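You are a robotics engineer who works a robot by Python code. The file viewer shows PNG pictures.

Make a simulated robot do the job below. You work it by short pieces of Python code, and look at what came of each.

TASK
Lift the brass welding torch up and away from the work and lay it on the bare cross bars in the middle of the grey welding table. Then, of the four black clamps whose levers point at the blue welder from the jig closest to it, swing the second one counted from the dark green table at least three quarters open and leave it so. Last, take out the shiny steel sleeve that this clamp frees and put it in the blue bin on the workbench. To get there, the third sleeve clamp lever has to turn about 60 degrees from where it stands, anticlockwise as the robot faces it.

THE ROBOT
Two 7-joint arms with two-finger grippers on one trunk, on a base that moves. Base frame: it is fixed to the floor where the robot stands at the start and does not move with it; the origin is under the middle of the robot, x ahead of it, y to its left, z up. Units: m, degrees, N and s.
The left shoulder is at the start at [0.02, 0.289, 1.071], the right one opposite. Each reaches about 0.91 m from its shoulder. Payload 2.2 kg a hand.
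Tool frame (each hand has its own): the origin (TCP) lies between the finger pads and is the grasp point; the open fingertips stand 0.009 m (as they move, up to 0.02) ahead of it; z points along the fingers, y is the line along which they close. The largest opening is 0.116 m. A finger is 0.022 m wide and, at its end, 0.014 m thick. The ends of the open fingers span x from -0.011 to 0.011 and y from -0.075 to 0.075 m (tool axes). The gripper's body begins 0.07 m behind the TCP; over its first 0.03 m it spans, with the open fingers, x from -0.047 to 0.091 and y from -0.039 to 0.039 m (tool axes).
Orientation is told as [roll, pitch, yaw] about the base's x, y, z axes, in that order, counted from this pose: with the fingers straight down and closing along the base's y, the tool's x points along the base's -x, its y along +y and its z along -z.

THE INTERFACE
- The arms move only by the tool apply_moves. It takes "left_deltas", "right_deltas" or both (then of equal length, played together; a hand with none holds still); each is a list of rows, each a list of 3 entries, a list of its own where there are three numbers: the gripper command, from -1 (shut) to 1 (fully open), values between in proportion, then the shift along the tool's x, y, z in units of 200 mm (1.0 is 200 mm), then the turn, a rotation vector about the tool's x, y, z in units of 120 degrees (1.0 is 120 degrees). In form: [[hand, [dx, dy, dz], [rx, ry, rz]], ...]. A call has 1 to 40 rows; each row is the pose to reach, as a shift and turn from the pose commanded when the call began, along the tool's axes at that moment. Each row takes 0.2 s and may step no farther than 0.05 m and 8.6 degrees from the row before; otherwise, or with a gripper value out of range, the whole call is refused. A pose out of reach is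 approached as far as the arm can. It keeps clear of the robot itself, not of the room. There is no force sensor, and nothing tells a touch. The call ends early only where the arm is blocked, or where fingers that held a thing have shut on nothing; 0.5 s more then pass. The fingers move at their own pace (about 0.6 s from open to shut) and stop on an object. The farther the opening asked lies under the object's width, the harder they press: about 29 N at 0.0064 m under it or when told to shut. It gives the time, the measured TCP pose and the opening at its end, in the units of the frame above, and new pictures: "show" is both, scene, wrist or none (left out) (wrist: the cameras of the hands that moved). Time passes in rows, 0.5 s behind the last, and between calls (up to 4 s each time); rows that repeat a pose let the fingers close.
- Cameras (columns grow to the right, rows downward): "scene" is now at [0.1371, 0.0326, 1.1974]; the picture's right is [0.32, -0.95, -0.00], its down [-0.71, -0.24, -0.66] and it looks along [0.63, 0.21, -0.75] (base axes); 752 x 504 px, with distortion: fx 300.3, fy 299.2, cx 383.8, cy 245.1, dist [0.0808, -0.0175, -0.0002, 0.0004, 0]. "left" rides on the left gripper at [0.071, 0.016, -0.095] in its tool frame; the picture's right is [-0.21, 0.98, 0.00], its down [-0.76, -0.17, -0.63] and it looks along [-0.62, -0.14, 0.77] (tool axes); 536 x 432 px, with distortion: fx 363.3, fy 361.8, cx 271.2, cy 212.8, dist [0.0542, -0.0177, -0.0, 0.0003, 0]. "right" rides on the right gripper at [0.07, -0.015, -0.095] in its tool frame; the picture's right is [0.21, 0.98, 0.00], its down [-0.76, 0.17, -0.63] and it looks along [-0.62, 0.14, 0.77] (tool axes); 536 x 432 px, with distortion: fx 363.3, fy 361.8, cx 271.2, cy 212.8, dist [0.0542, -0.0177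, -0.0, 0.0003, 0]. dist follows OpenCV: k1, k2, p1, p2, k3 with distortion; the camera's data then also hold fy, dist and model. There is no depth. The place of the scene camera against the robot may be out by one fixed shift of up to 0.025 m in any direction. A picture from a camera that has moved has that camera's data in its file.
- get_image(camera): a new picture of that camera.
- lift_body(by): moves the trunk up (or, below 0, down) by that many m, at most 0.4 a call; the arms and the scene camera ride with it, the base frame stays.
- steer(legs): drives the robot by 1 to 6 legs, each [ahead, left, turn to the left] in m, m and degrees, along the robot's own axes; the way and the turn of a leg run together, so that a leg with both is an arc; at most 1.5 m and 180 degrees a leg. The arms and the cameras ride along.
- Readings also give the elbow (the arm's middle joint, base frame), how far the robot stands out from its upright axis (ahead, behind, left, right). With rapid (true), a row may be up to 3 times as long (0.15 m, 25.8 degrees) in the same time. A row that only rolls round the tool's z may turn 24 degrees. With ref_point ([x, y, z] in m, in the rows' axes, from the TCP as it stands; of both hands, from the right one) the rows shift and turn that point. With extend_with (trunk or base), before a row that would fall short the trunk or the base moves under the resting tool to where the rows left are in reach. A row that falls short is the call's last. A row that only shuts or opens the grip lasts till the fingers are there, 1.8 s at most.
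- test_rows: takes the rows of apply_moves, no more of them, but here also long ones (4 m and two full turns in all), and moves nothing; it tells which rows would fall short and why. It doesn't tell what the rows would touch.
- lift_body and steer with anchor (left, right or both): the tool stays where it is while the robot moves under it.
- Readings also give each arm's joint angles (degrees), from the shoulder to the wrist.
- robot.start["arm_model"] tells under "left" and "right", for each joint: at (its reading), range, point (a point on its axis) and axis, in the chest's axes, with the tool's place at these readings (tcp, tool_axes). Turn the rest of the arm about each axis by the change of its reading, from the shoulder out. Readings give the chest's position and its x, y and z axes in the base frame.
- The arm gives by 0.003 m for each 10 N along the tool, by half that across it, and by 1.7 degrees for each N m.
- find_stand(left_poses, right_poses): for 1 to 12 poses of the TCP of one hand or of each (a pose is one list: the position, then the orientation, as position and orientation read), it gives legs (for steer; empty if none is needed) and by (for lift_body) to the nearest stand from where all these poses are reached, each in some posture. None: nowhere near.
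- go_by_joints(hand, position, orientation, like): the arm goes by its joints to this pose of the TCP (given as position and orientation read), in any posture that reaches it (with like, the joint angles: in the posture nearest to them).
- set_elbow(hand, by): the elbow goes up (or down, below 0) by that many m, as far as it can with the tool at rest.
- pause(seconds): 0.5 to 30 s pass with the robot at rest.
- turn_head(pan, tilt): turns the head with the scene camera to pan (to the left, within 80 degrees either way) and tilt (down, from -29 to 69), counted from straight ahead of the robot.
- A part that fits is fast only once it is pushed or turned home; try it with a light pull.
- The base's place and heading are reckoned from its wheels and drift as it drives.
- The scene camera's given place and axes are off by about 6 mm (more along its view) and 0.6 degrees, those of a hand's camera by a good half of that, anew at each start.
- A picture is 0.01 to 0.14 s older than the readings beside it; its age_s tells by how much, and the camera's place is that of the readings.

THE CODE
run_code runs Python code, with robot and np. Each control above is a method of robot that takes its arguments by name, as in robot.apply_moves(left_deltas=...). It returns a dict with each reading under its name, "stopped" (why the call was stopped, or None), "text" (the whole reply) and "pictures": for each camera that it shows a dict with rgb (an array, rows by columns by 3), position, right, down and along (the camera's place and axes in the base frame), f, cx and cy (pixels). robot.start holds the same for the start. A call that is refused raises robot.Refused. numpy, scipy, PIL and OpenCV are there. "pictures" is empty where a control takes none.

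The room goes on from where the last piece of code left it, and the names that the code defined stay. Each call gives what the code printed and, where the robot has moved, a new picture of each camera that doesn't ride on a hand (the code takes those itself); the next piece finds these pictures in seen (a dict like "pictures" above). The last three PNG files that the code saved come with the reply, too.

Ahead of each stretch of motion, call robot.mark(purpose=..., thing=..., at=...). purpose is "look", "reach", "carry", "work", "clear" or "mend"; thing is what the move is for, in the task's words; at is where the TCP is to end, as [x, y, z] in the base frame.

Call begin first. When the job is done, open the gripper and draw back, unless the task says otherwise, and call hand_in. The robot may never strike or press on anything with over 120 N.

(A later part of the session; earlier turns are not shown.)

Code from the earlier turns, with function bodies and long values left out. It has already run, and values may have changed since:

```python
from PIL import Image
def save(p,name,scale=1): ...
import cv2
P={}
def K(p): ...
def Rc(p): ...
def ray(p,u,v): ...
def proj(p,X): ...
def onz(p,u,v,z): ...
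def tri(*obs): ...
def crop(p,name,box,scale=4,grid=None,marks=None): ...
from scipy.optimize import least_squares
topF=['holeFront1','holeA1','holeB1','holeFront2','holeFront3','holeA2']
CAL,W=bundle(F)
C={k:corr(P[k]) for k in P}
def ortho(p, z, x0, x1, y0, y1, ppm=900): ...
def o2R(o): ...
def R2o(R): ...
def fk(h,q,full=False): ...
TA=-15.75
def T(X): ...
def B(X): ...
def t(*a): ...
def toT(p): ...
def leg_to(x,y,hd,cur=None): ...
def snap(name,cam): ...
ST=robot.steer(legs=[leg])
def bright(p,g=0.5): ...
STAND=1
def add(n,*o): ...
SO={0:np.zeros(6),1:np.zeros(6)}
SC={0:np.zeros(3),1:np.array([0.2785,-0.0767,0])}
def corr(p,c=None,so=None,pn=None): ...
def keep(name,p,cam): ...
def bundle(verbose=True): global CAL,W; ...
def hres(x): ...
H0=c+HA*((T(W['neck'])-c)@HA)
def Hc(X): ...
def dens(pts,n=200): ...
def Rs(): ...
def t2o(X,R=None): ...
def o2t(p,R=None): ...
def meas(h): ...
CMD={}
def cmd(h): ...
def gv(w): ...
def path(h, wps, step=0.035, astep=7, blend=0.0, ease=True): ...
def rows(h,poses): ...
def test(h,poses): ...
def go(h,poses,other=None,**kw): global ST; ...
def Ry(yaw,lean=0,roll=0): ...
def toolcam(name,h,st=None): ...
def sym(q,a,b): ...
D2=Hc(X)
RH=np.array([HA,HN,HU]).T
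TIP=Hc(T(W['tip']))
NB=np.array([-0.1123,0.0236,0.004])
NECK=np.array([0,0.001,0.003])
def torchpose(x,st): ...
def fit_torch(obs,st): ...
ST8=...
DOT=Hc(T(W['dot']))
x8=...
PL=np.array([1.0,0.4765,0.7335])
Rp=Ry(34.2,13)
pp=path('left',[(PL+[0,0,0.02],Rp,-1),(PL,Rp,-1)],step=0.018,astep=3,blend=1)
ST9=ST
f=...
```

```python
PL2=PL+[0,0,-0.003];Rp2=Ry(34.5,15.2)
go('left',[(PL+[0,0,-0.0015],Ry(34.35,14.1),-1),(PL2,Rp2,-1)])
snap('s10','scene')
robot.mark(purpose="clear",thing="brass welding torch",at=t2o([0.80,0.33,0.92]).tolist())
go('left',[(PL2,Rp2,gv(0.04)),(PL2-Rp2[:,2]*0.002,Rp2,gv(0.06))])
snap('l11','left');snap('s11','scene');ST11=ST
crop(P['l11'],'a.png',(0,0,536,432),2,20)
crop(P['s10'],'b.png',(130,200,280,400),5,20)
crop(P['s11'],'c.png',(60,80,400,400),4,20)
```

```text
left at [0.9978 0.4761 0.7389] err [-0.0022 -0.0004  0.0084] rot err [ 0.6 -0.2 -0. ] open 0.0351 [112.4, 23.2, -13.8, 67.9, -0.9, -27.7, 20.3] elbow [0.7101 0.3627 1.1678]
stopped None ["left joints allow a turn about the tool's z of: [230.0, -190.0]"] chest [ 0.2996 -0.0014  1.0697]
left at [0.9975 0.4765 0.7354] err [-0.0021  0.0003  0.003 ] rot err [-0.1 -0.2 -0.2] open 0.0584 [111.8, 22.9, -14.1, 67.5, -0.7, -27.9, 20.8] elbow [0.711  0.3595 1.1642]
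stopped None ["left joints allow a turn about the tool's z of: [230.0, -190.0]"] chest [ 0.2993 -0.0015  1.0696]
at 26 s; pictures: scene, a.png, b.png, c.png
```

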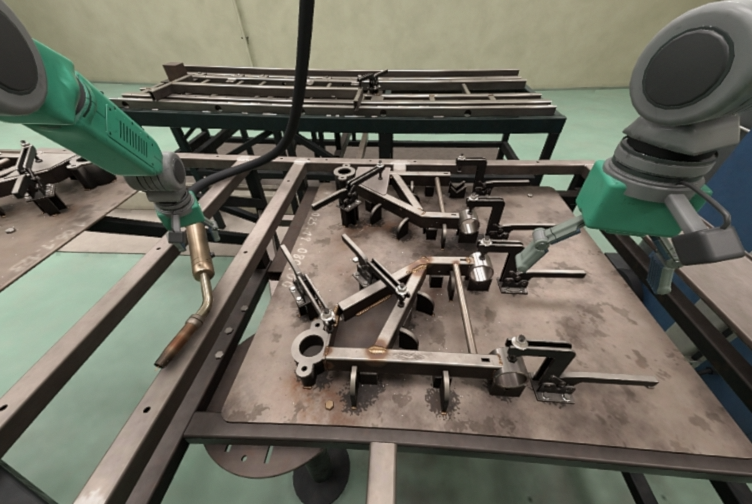

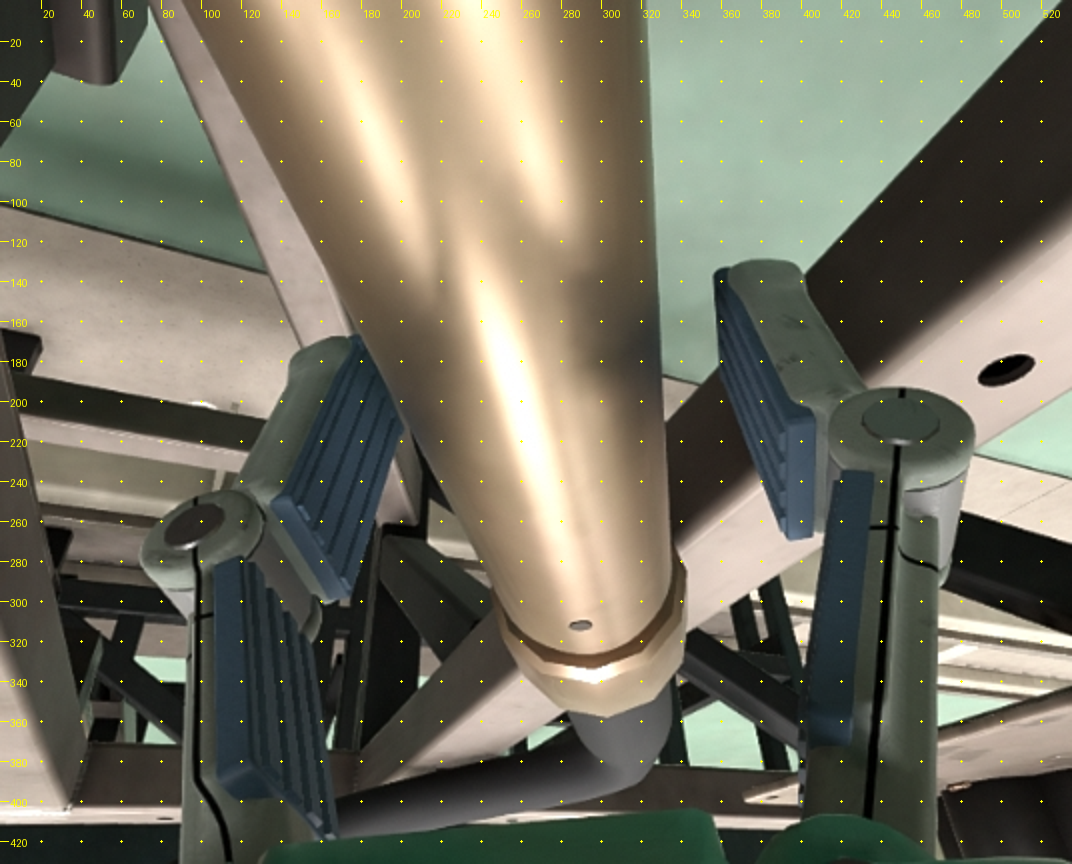

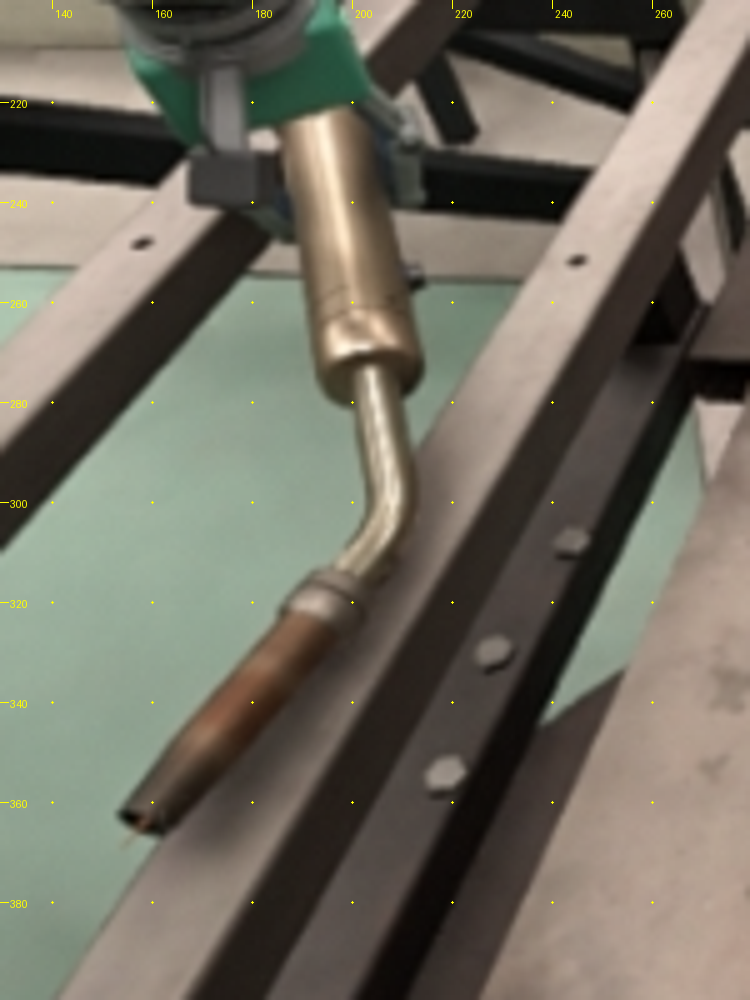

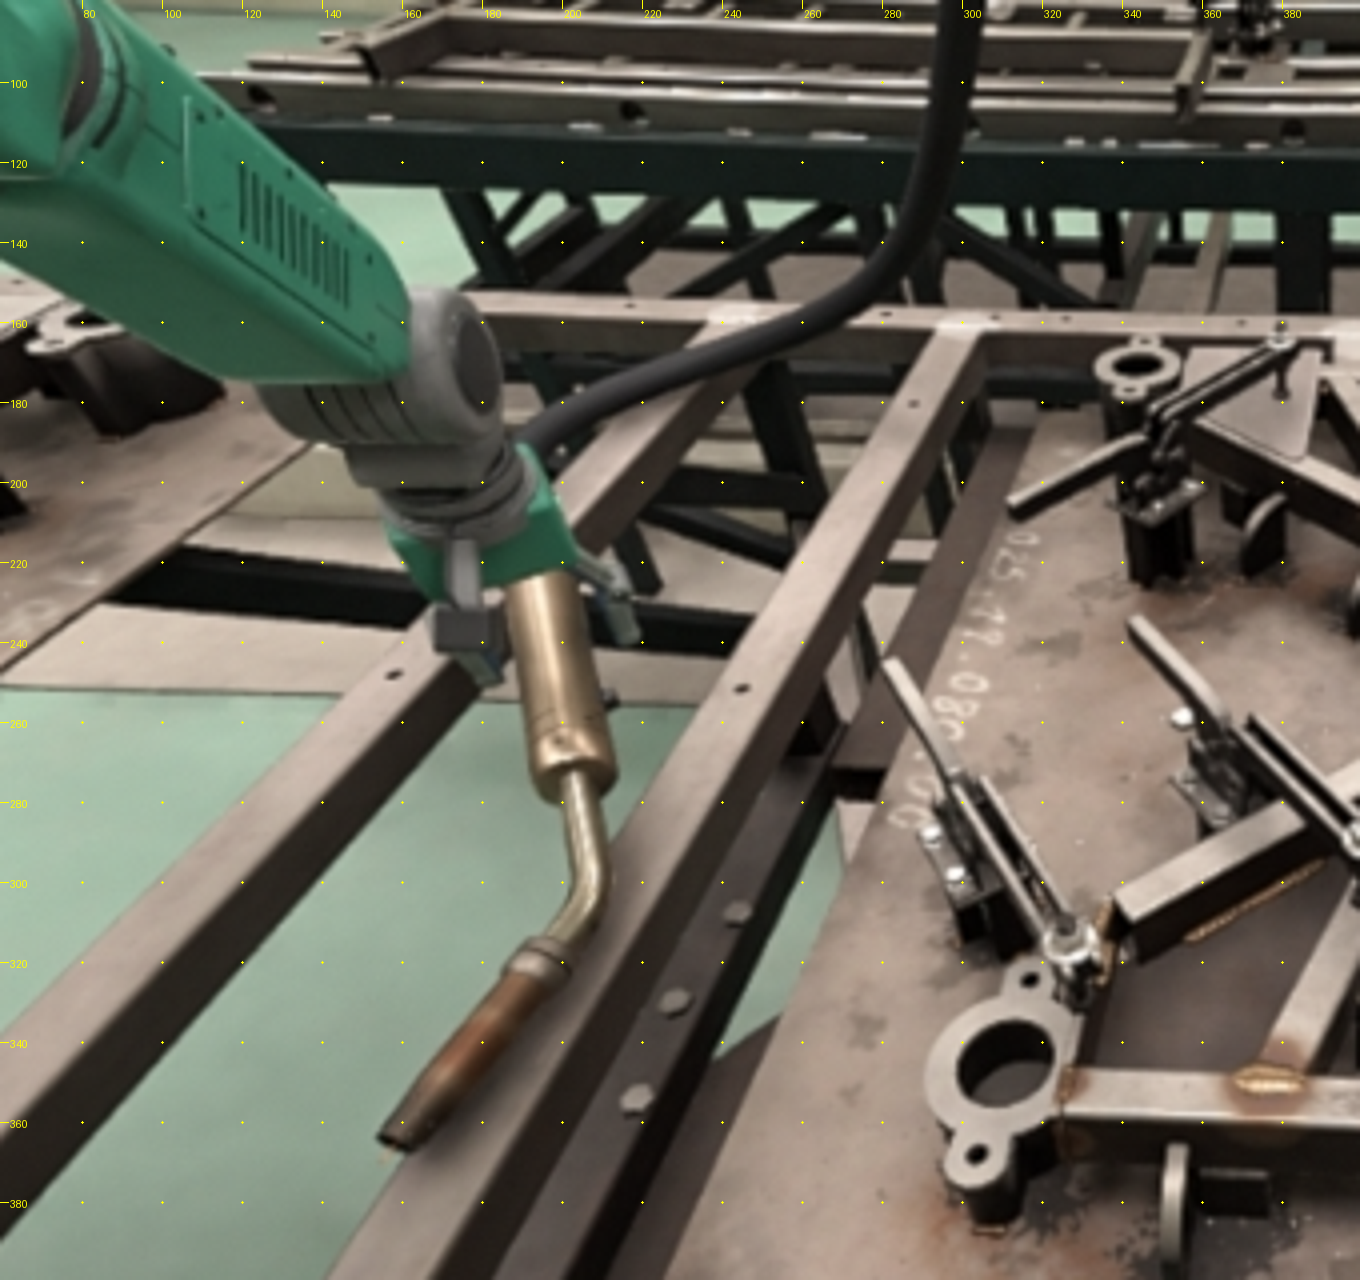

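```python
def cyl(k,pts,r=None,x0=None):
    def rs(x):
        c=np.array([1.0,x[0],x[1]]);a=np.array([np.cos(x[2]),np.sin(x[2]),x[3]]);a/=np.linalg.norm(a);o_=[]
        for kk,(u,v) in zip(k,pts):
            o,d=ray(toT(C[kk]),u,v);n=np.cross(a,d);n/=np.linalg.norm(n);o_.append(abs(n@(o-c))-(r or x[4]))
        return np.array(o_)*1000
    s=least_squares(rs,x0,x_scale=0.01);print(s.x,np.degrees(s.x[2:4]),s.fun.round(2));return s.x
xa=cyl(['l6']*4+['l5']*4,[(111,0),(240,275),(308,0),(341,270),(199,0),(260,184),(293.5,0),(322,172)],None,[0.243,0.74,0.82,0,0.0185])
xb=cyl(['l11']*4,[(97,0),(240,289),(322.5,0),(334,280)],xa[4],[0.476,0.74,0.6,0,0.0185])
def frame(x):
    a=np.array([np.cos(x[2]),np.sin(x[2]),x[3]]);a/=np.linalg.norm(a);n=np.cross([0,0,1],a);n/=np.linalg.norm(n)
    return np.array([1.0,x[0],x[1]]),np.array([a,n,np.cross(a,n)]).T
ca,Ra=frame(xa);cb,Rb=frame(xb)
for Y in (TIP,NB,NECK):
    X=cb+Rb@Ra.T@(H0+RH@Y-ca);print(X,proj(C['s11'],B(X)))
```

```text
[0.2429 0.7539 0.8271 0.0543 0.0169] [47.3905  3.1106] [-0.23  0.3   0.13 -1.03  0.32 -0.38  0.17  0.73]
[0.476  0.7497 0.5485 0.0509 0.0185] [31.4254  2.9147] [ 0. -0.  0. -0.]
[0.6732 0.3728 0.739 ] [[152.2813 369.2169]]
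[0.7608 0.3599 0.7398] [[191.2836 321.8267]]
[0.8687 0.3984 0.7386] [[201.0176 278.2652]]
at 26 s; pictures: none, as the robot has not moved
```

```python
park=np.array([0.72,0.27,0.925])
robot.mark(purpose="clear",thing="brass welding torch",at=t2o(park).tolist())
pp=path('left',[(PL2-Rp2[:,2]*0.09,Rp2,gv(0.065)),(park,Ry(15,0),gv(0.065))],step=0.038,blend=1.2)
r=test('left',pp)
if 'every row' in r['text']:
    go('left',pp)
    snap('l12','left');snap('s12','scene')
    crop(P['l12'],'a.png',(0,0,536,432),2.6,20)
    crop(P['s12'],'c.png',(60,80,400,400),4,20);print(ST['stands out'])
```

```text
13 rows: every row is in reach
left at [0.7197 0.2693 0.9281] err [-0.0003 -0.0007  0.0031] rot err [-0.3  0.  -0. ] open 0.0631 [162.5, 4.6, -8.6, 130.2, -3.9, -31.7, 19.9] elbow [0.5131 0.2823 1.409 ]
stopped None ["left joints allow a turn about the tool's z of: [250.0, -110.0]"] chest [ 0.2978 -0.0025  1.0697]
[0.512, 0.303, 0.4, 0.354]
at 29 s; pictures: scene, a.png, c.png
```

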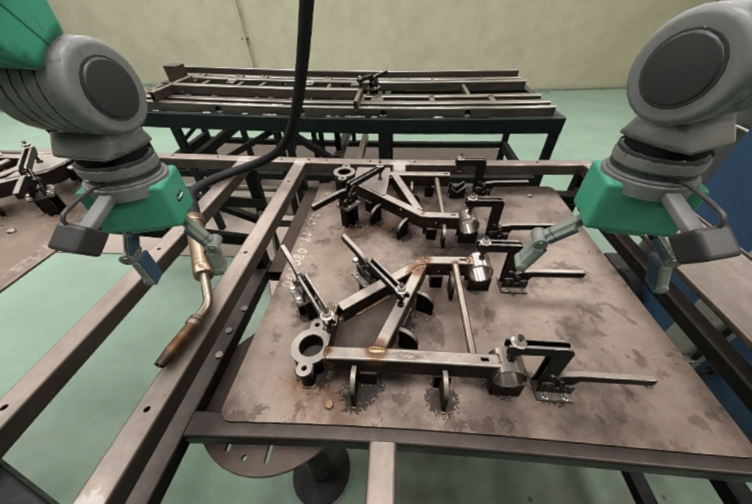

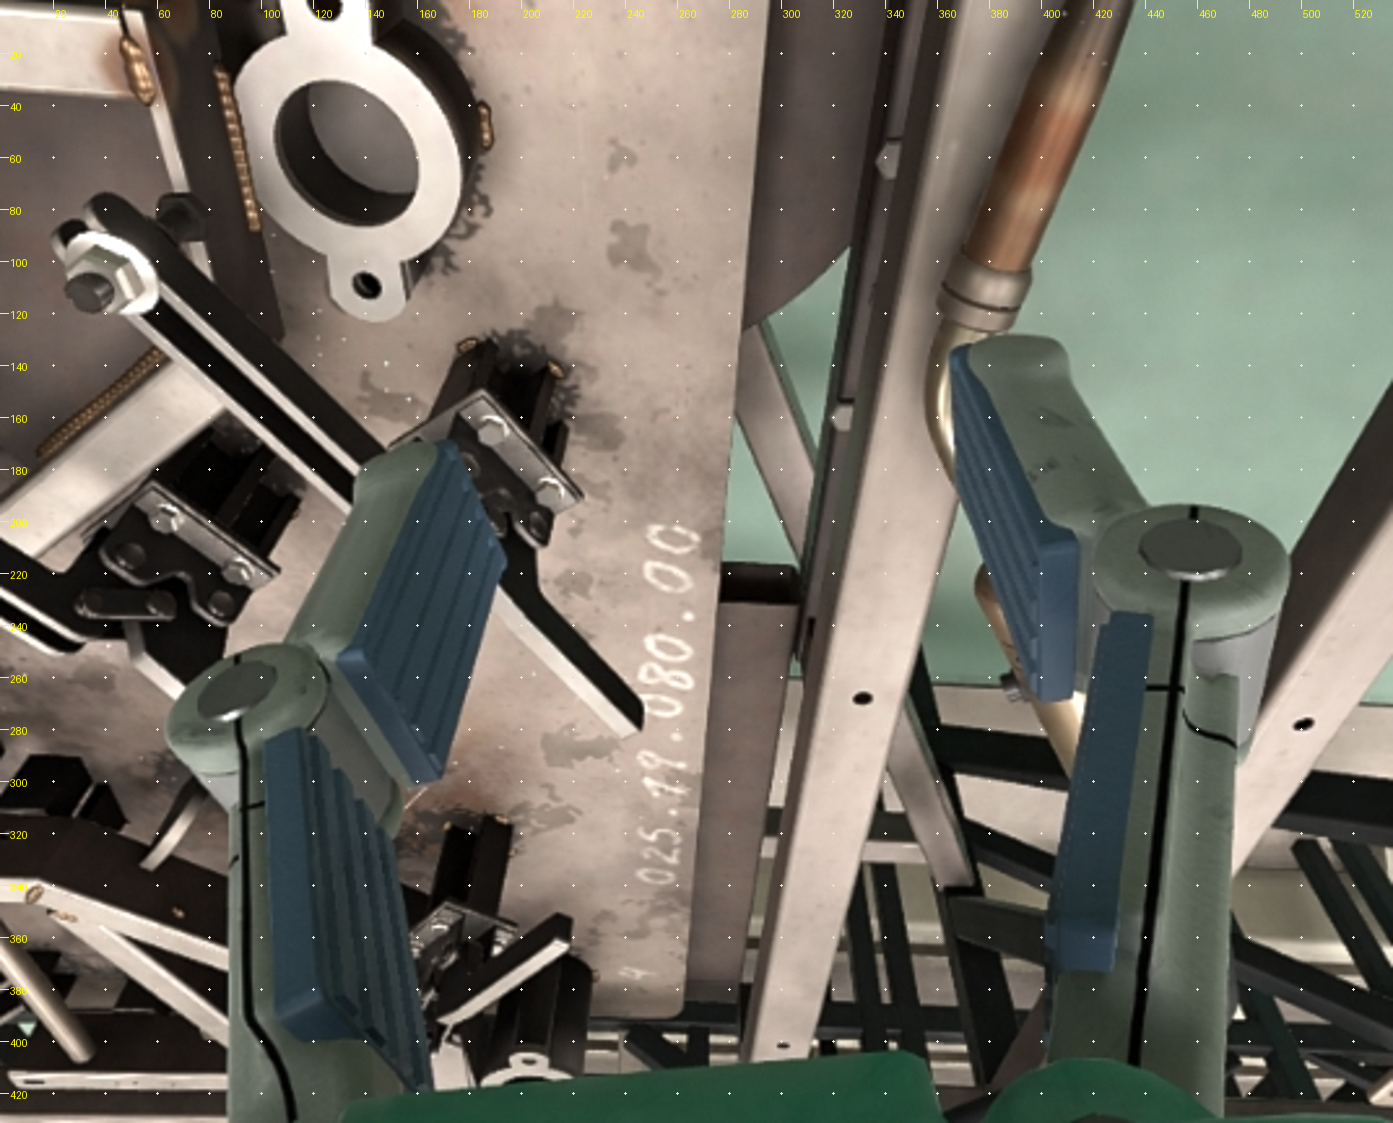

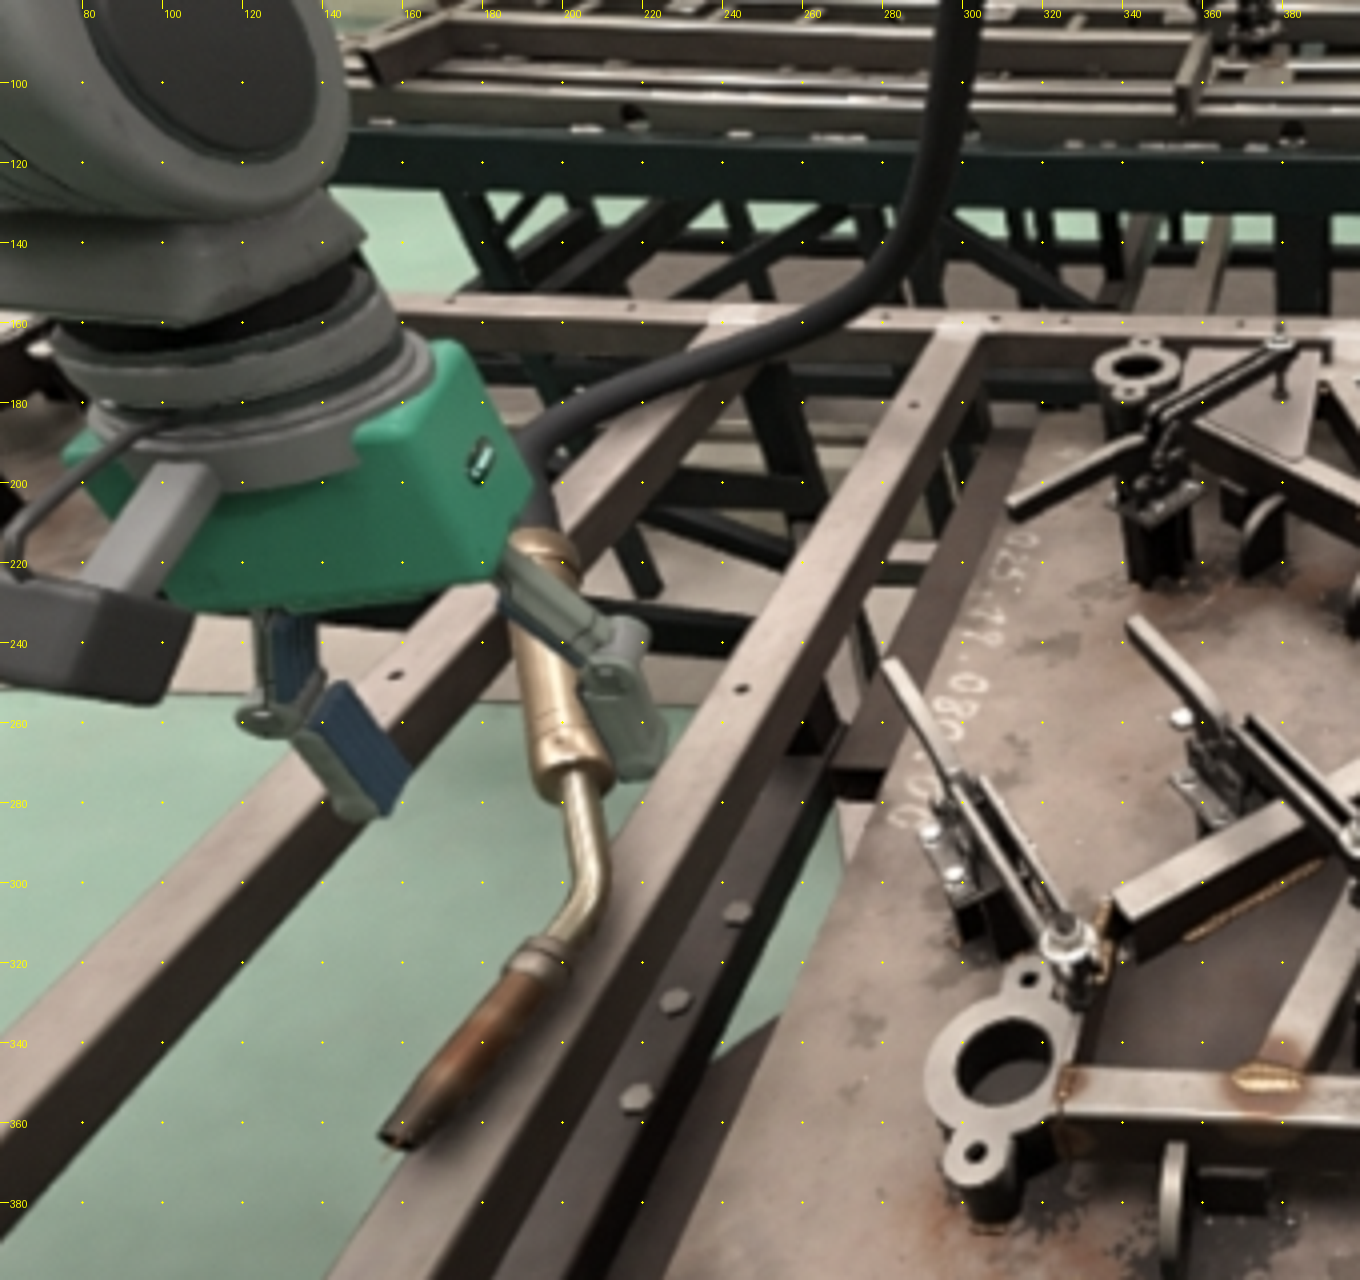

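```python
for uv in [(378,113),(400,50)]:print('nozzle',T(onz(C['l12'],*uv,0.737)))
print('hole',T(onz(C['l12'],331.3,268,0.723)))
def onu(k,u,v,U):
    o,d=ray(toT(C[k]),u,v);return o+d*(U-o[0])/d[0]
def rect(k,U,v0=-0.47,v1=-0.14,z0=0.63,z1=0.85,ppm=4000,g=0.5):
    p=toT(C[k]);vs=np.arange(v1,v0,-1/ppm);zs=np.arange(z1,z0,-1/ppm);ZZ,VV=np.meshgrid(zs,vs,indexing='ij')
    Y=(np.c_[np.full(ZZ.size,U),VV.ravel(),ZZ.ravel()]-p['position'])@Rc(p)
    xn=Y[:,0]/Y[:,2];yn=Y[:,1]/Y[:,2];r2=xn**2+yn**2;k1,k2,p1,p2,_=p['dist'];f=1+k1*r2+k2*r2**2
    u=(xn*f+2*p1*xn*yn+p2*(r2+2*xn**2))*p['f']+p['cx']; v=(yn*f+p1*(r2+2*yn**2)+2*p2*xn*yn)*p['fy']+p['cy'];u[(Y[:,2]<0)|(r2>3)]=-9
    im=cv2.remap(bright(p,g)['rgb'],u.reshape(ZZ.shape).astype(np.float32),v.reshape(ZZ.shape).astype(np.float32),cv2.INTER_CUBIC)
    for z in np.arange(np.ceil(z0/.02)*.02,z1,.02):
        i=int((z1-z)*ppm);cv2.putText(im,'%.2f'%z,(0,i),0,0.45,(255,0,0))
        for y in np.arange(np.ceil(v0/.02)*.02,v1,.02):
            j=int((v1-y)*ppm);cv2.circle(im,(j,i),2,(255,0,0),-1);cv2.putText(im,'%.2f'%y,(j-20,12),0,0.4,(255,0,0))
    return im
# depths from base edges on the plate
print('base2',T(onz(C['r4'],197.5,196,0.647)),T(onz(C['r4'],242.5,196.7,0.647)),'base3',T(onz(C['r4'],207,283.4,0.647)))
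print('vb3',T(onz(C['s4'],457.3,242,0.647)),T(onz(C['s4'],474.5,242.3,0.647)))
Image.fromarray(rect('r4',0.959-0.011)).save('a.png');Image.fromarray(rect('r4',1.139-0.011)).save('b.png')
```

```text
nozzle [0.7661 0.3578 0.737 ]
nozzle [0.7171 0.3624 0.737 ]
hole [0.9722 0.3518 0.723 ]
base2 [ 0.9311 -0.3234  0.647 ] [ 0.9311 -0.2629  0.647 ] base3 [ 1.1125 -0.3271  0.647 ]
vb3 [ 1.1176 -0.188   0.647 ] [ 1.1178 -0.2368  0.647 ]
at 29 s; pictures: a.png, b.png
```

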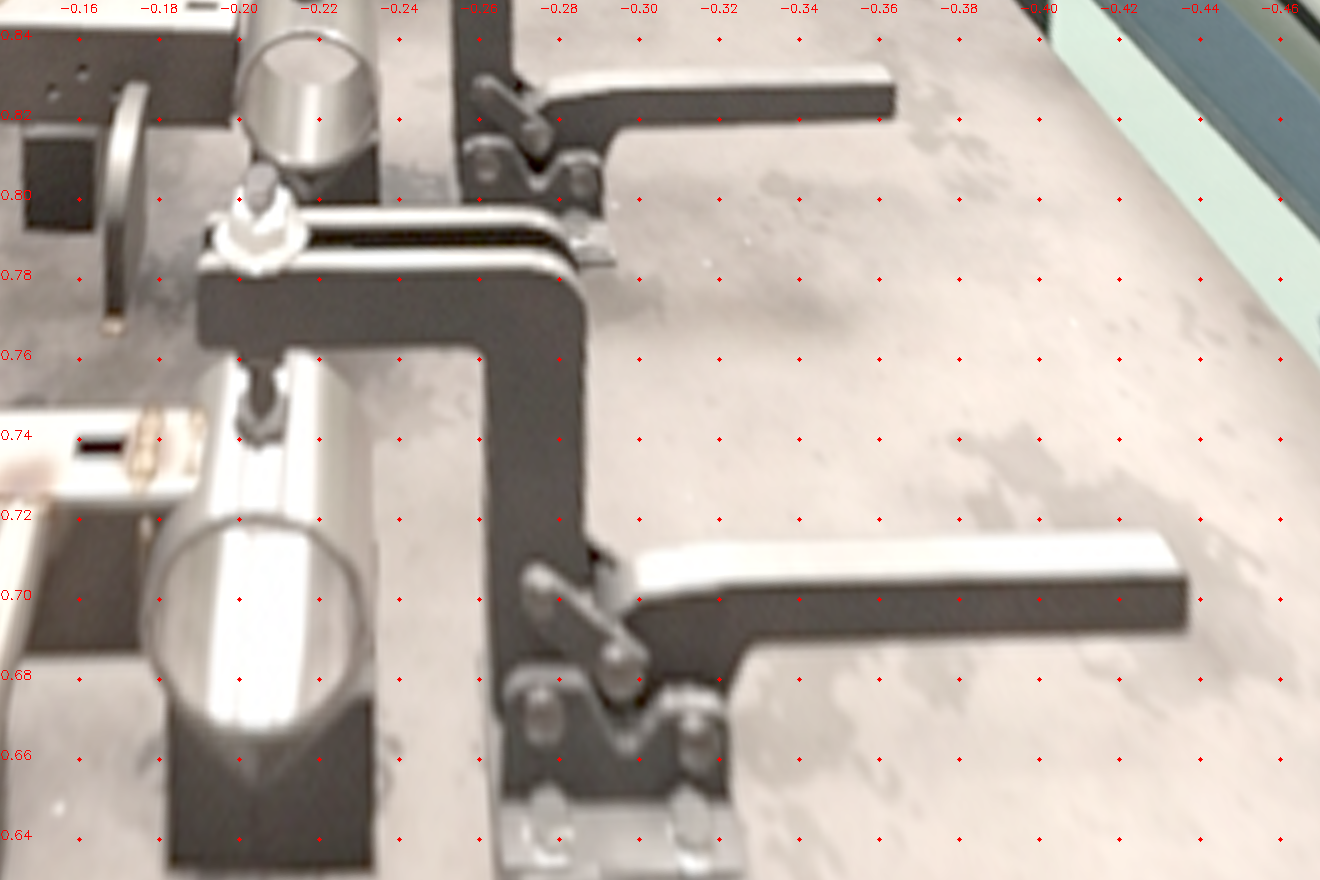

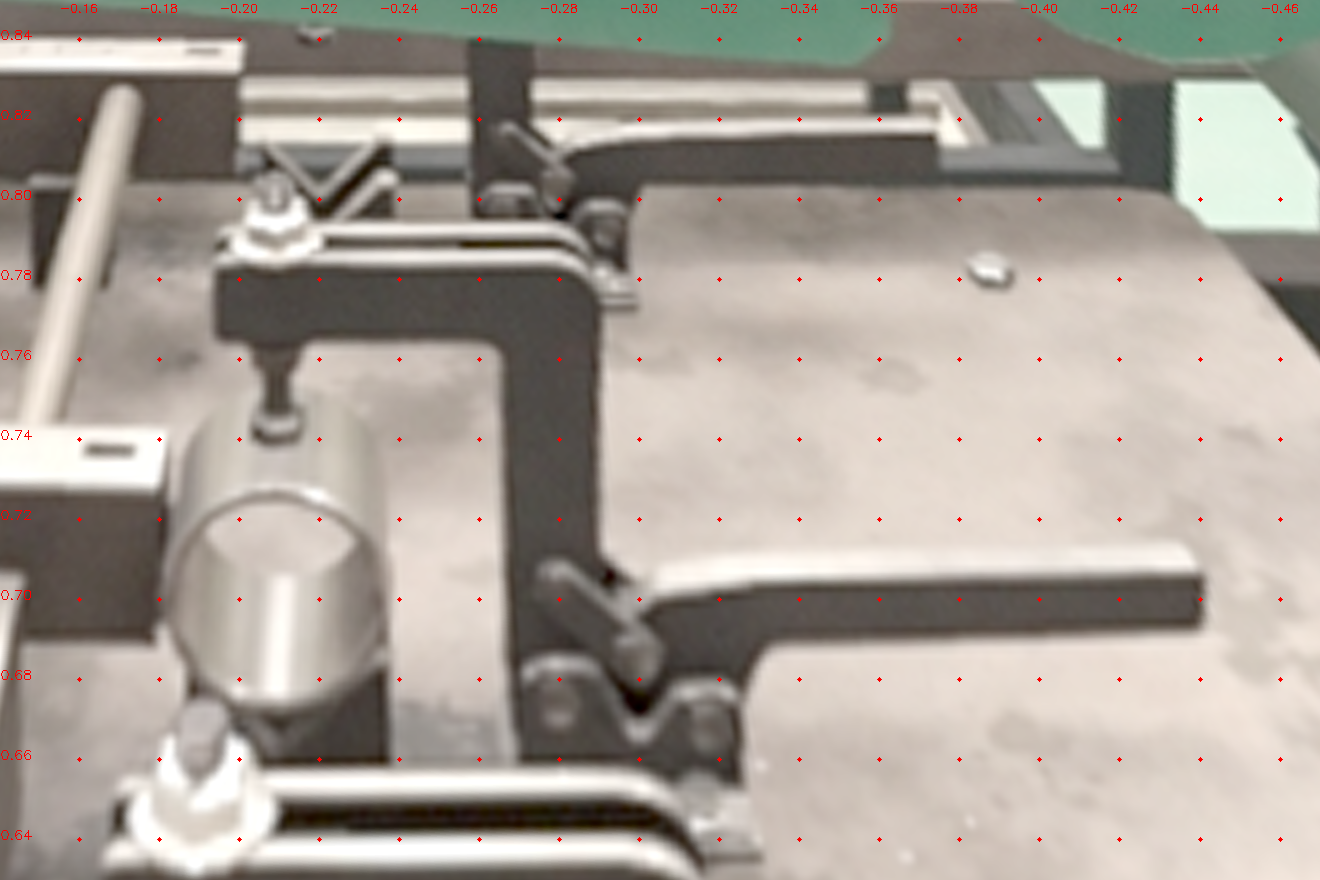

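```python
def stand_leg(u,v,hd):
    g=t2o([u,v,0]);return leg_to(g[0],g[1],hd+TA-np.degrees(SO[STAND][5]))
def newstand():
    global STAND
    c=np.array(list(ST['robot x, y, heading'][:2])+[0]);w=B(o2t(c));so=SO[STAND].copy();so[:3]=w-c
    STAND+=1;SC[STAND]=c;SO[STAND]=so;CMD.clear()
leg=stand_leg(0.305,-0.17,50);print(leg)
robot.mark(purpose="reach",thing="lever of the second black clamp from the dark green table",at=t2o([1.139,-0.432,0.70]).tolist())
ST=robot.steer(legs=[leg]);newstand();print(ST['text'])
ST=robot.turn_head(pan=-52,tilt=32);print(ST['head pan, tilt'],o2t(ST['chest position']))
snap('s13','scene');snap('r13','right')
crop(P['s13'],'a.png',(0,0,752,504),2,20);crop(P['r13'],'b.png',(0,0,536,432),2.6,20)
```

```text
[-0.04824228156713766, -0.17361645106984405, 60.788964845397885]
time: 31.8
left_position: [0.3384, 0.2548, 0.9278]
left_orientation: [0.2, -0.1, 61.5]
left_opening: 0.0631
left_joint angles: [162.4, 4.9, -8.7, 130.2, -3.9, -31.6, 19.7]
left_elbow: [0.1848, 0.1136, 1.4075]
right_position: [0.6922, -0.0959, 0.9467]
right_orientation: [-0.1, 0.1, 35.2]
right_opening: 0.1144
right_joint angles: [149.5, 1.4, 25.3, 108.4, -19.4, -45.7, 35.4]
right_elbow: [0.5929, -0.3396, 1.3684]
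trunk travel left (down, up): [-0.214, 0.276]
robot x, y, heading: [0.2417, -0.24, 35.3]
stands out: [0.511, 0.311, 0.4, 0.355]
chest position: [0.2447, -0.2399, 1.0698]
chest axes: [[0.8169, 0.5768, -0.0034], [-0.5768, 0.8169, 0.0], [0.0027, 0.002, 1.0]]
head pan, tilt: [14.1, 40.0]
[-52.0, 32.0] [ 0.3058 -0.1629  1.0689]
at 34 s; pictures: scene, a.png, b.png
```

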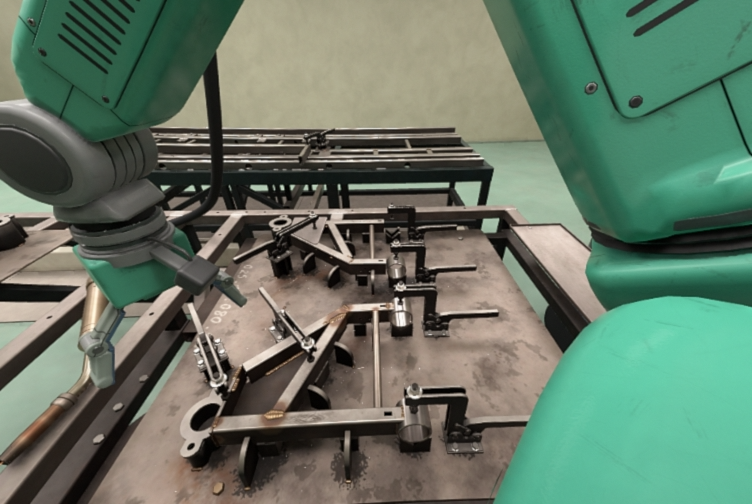

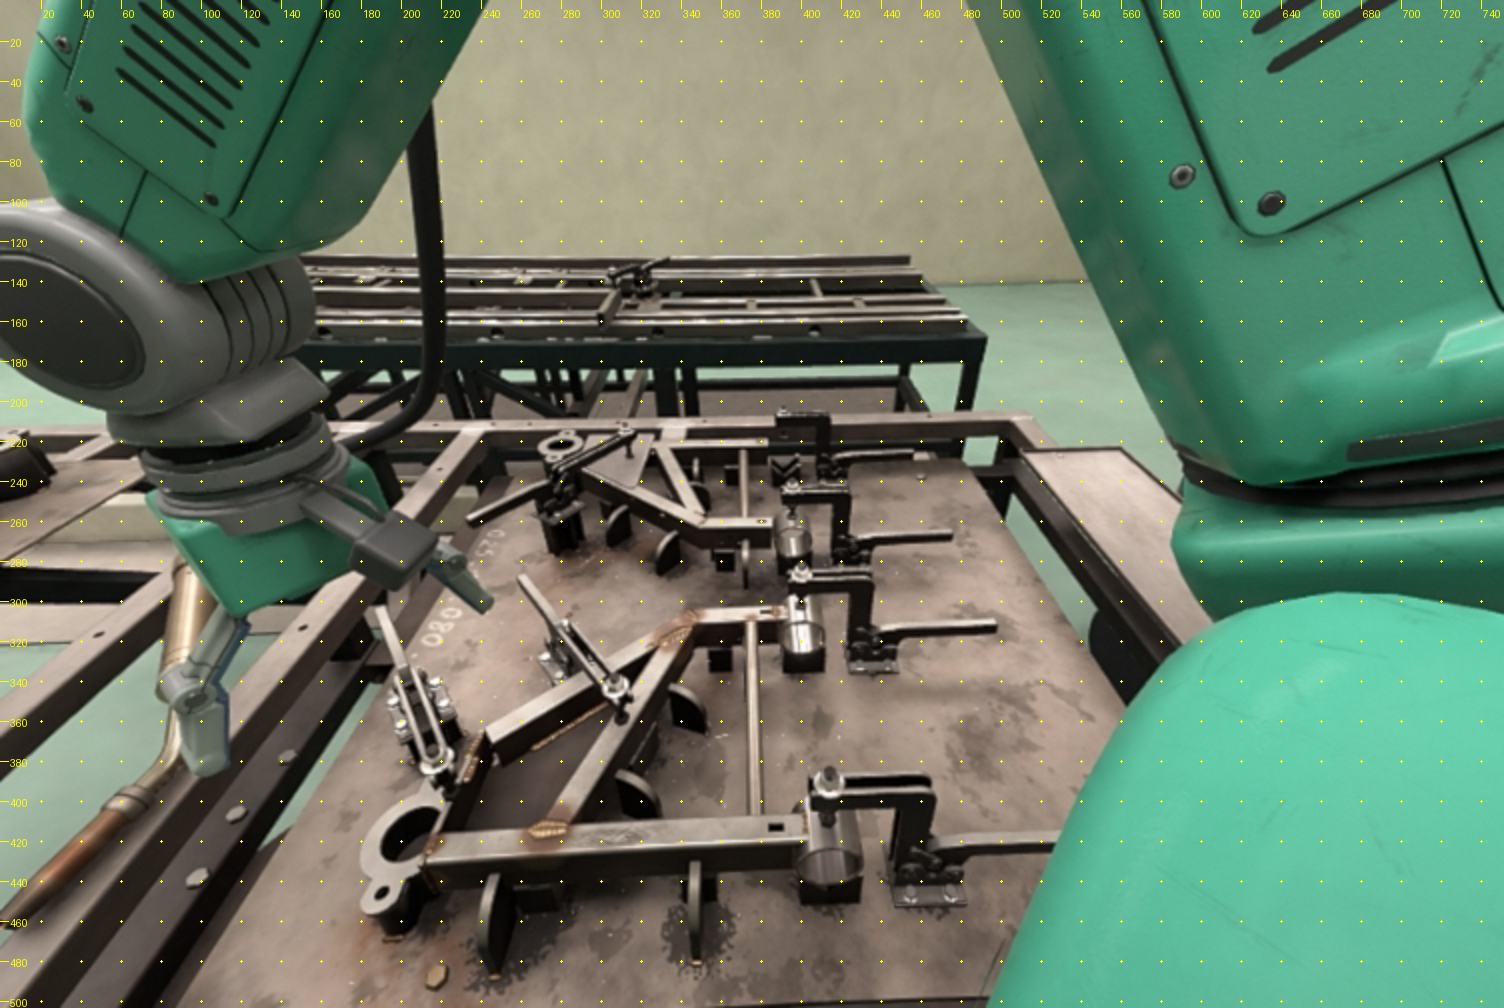

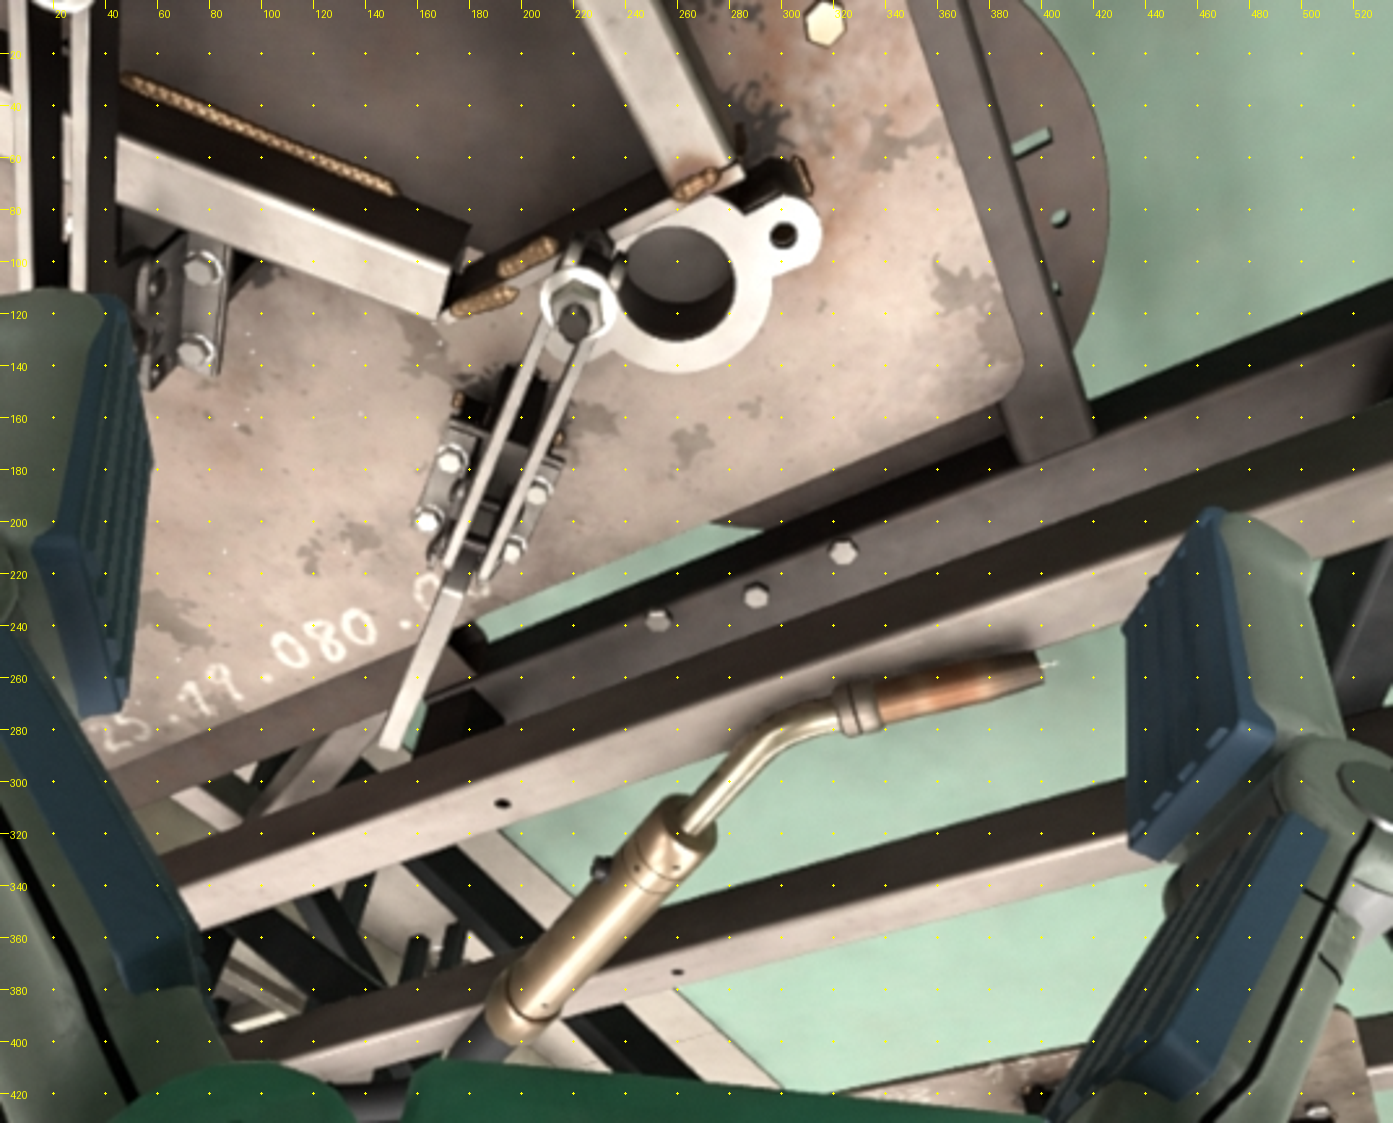

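```python
add('nut',('r13',316.8,8.3),('s13',217.8,487.5));add('ear1',('r13',301,89.8),('s13',190.3,445.6));add('stoolhole',('r13',407.3,83.3))
add('bolt1',('r13',324,211.8),('s13',98.2,437.5));add('bolt2',('r13',290.5,229.2),('s13',117.7,406.6));add('bolt3',('r13',252.8,238),('s13',143.3,377.5))
add('holeA2',('r13',192.8,308.5),('s13',151.2,313.6));add('cb1',('r13',206.3,189.8));add('cb2',('r13',196.7,211.8))
add('holeB2',('r13',260.2,373.4),('s13',49,316.5),('s4',157.5,248.5),('l12',501,277.8),('l8',442.2,39.7));topF.append('holeB2')
add('holeA2',('l12',331.3,268),('l5',450.4,151.3));add('ear2',('l12',140.7,109.2));add('cb1',('l12',189,164.7));add('cb2',('l12',211.3,188))
add('slot1',('s13',387.5,412.8));add('slot2',('s13',382.7,305.6));add('slot3',('s13',380.5,260.2));add('slot4',('s13',379,220.5))
add('sp1',('s13',414.5,387.3));add('tack1',('s13',246.8,488.3));add('tack2',('s13',347.6,481.3));add('pb2',('s13',459.8,237.3));add('spat',('s13',330.7,257))
add('levertip',('r13',149.3,287.3),('l5',370.5,61))
bundle(['slot3','pb2','sp3','holeB2'])
print('nozzle',t(('r13',328,271.5),('s13',62,401),('l12',378,113),('s12',194,318.5)))
print('lever3 tip',onu('r4',128.7,319.3,1.134),onu('r4',131.3,312.3,1.134),onu('s13',476,266,1.134))
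crop(bright(P['s13'],0.7),'a.png',(360,195,520,345),9,20,proj(C['s13'],B([[1.139,-0.441,0.707],[1.128,-0.318,0.671]])))
DP=np.array([1.139,-0.318,0.671])
def lev(phi,a=0.112,b=0.028):
    c,s=np.cos(np.radians(phi)),np.sin(np.radians(phi));return DP+np.array([0,-(a*c-b*s),a*s+b*c])
Rl=Ry(90,35);pre=lev(0)-Rl[:,2]*0.085
pp=path('right',[([1.08,-0.42,0.88],Ry(85,27),gv(0.06)),(pre,Rl,gv(0.045))],step=0.045,blend=1.5)
r=test('right',pp+[(lev(p_),Ry(90,35-0.7*p_),0) for p_ in (0,20,40,60,75)]+[(np.array([1.139,-0.205,0.725]),Ry(90,-28),0)])
```

```text
cost 317.74693123516585 zt 0.7253885283305042
scene [ 3.2 -0.1 -5.8] [-0.18  0.26  0.73]
left [-0.5 -1.6 -5.5] [-0.05 -0.32 -0.24]
right [ 1.1 -1.6 -2.6] [-0.24  0.04  0.36]
shift [-3.1581  1.06   -5.9315]
stand 1 [ 1.3025 -2.9377  0.2566] [-0.0046  0.0247  0.6555]
stand 2 [ 3.1032 -5.8131  0.0661] [ 0.2118 -0.0109 -0.1553]
holeA1 [0.6186 0.3547 0.7262] [0.3, 1.8, 1.9, 0.2]
holeA2 [0.9623 0.3521 0.7304] [0.2, 0.6, 0.2, 0.4, 0.1, 0.1, 2.0, 1.4, 0.6, 0.6]
levertip [0.9414 0.2492 0.7733] [0.6, 0.5, 1.5, 1.2, 0.6, 2.0, 2.0]
bolt1 [0.7418 0.3344 0.6565] [1.6, 0.9, 0.3, 1.2, 0.3]
bolt2 [0.7941 0.34   0.6586] [1.5, 1.4, 1.4, 0.9, 2.2, 0.6]
bolt3 [0.8494 0.3299 0.6605] [1.8, 1.6, 1.3, 0.7, 2.2, 0.9]
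stoolhole [0.5924 0.2392 0.6026] [0.3, 1.9, 0.4, 2.5]
cb1 [0.8323 0.1923 0.722 ] [2.3, 0.8, 0.7, 0.3, 0.6, 0.5, 0.8]
cb2 [0.8595 0.213  0.7215] [2.0, 1.2, 1.2, 0.7, 0.3, 0.9, 0.6]
slot3 [ 1.1315 -0.1604  0.7358] [0.5, 2.2, 0.8, 0.2]
slot4 [ 1.3579 -0.1622  0.7432] [0.4, 2.9, 0.4]
pb2 [ 1.3299 -0.4434  0.6791] [1.2, 2.2, 0.8, 0.7, 1.3]
sp3 [ 1.133  -0.2059  0.8006] [0.3, 0.6]
spat [ 1.1691 -0.0171  0.7253] [0.3, 1.6, 1.0, 0.4, 1.4, 0.8]
holeB2 [0.9532 0.5429 0.7435] [1.3, 0.5, 0.8, 0.8, 0.4]
nozzle (array([0.7584, 0.3561, 0.7448]), [0.0024, 0.003, 0.0016, 0.0024])
lever3 tip [ 1.134  -0.4399  0.7033] [ 1.134  -0.4397  0.6904] [ 1.134  -0.4356  0.7038]
25 rows: every row is in reach
at 34 s; pictures: scene, a.png
```

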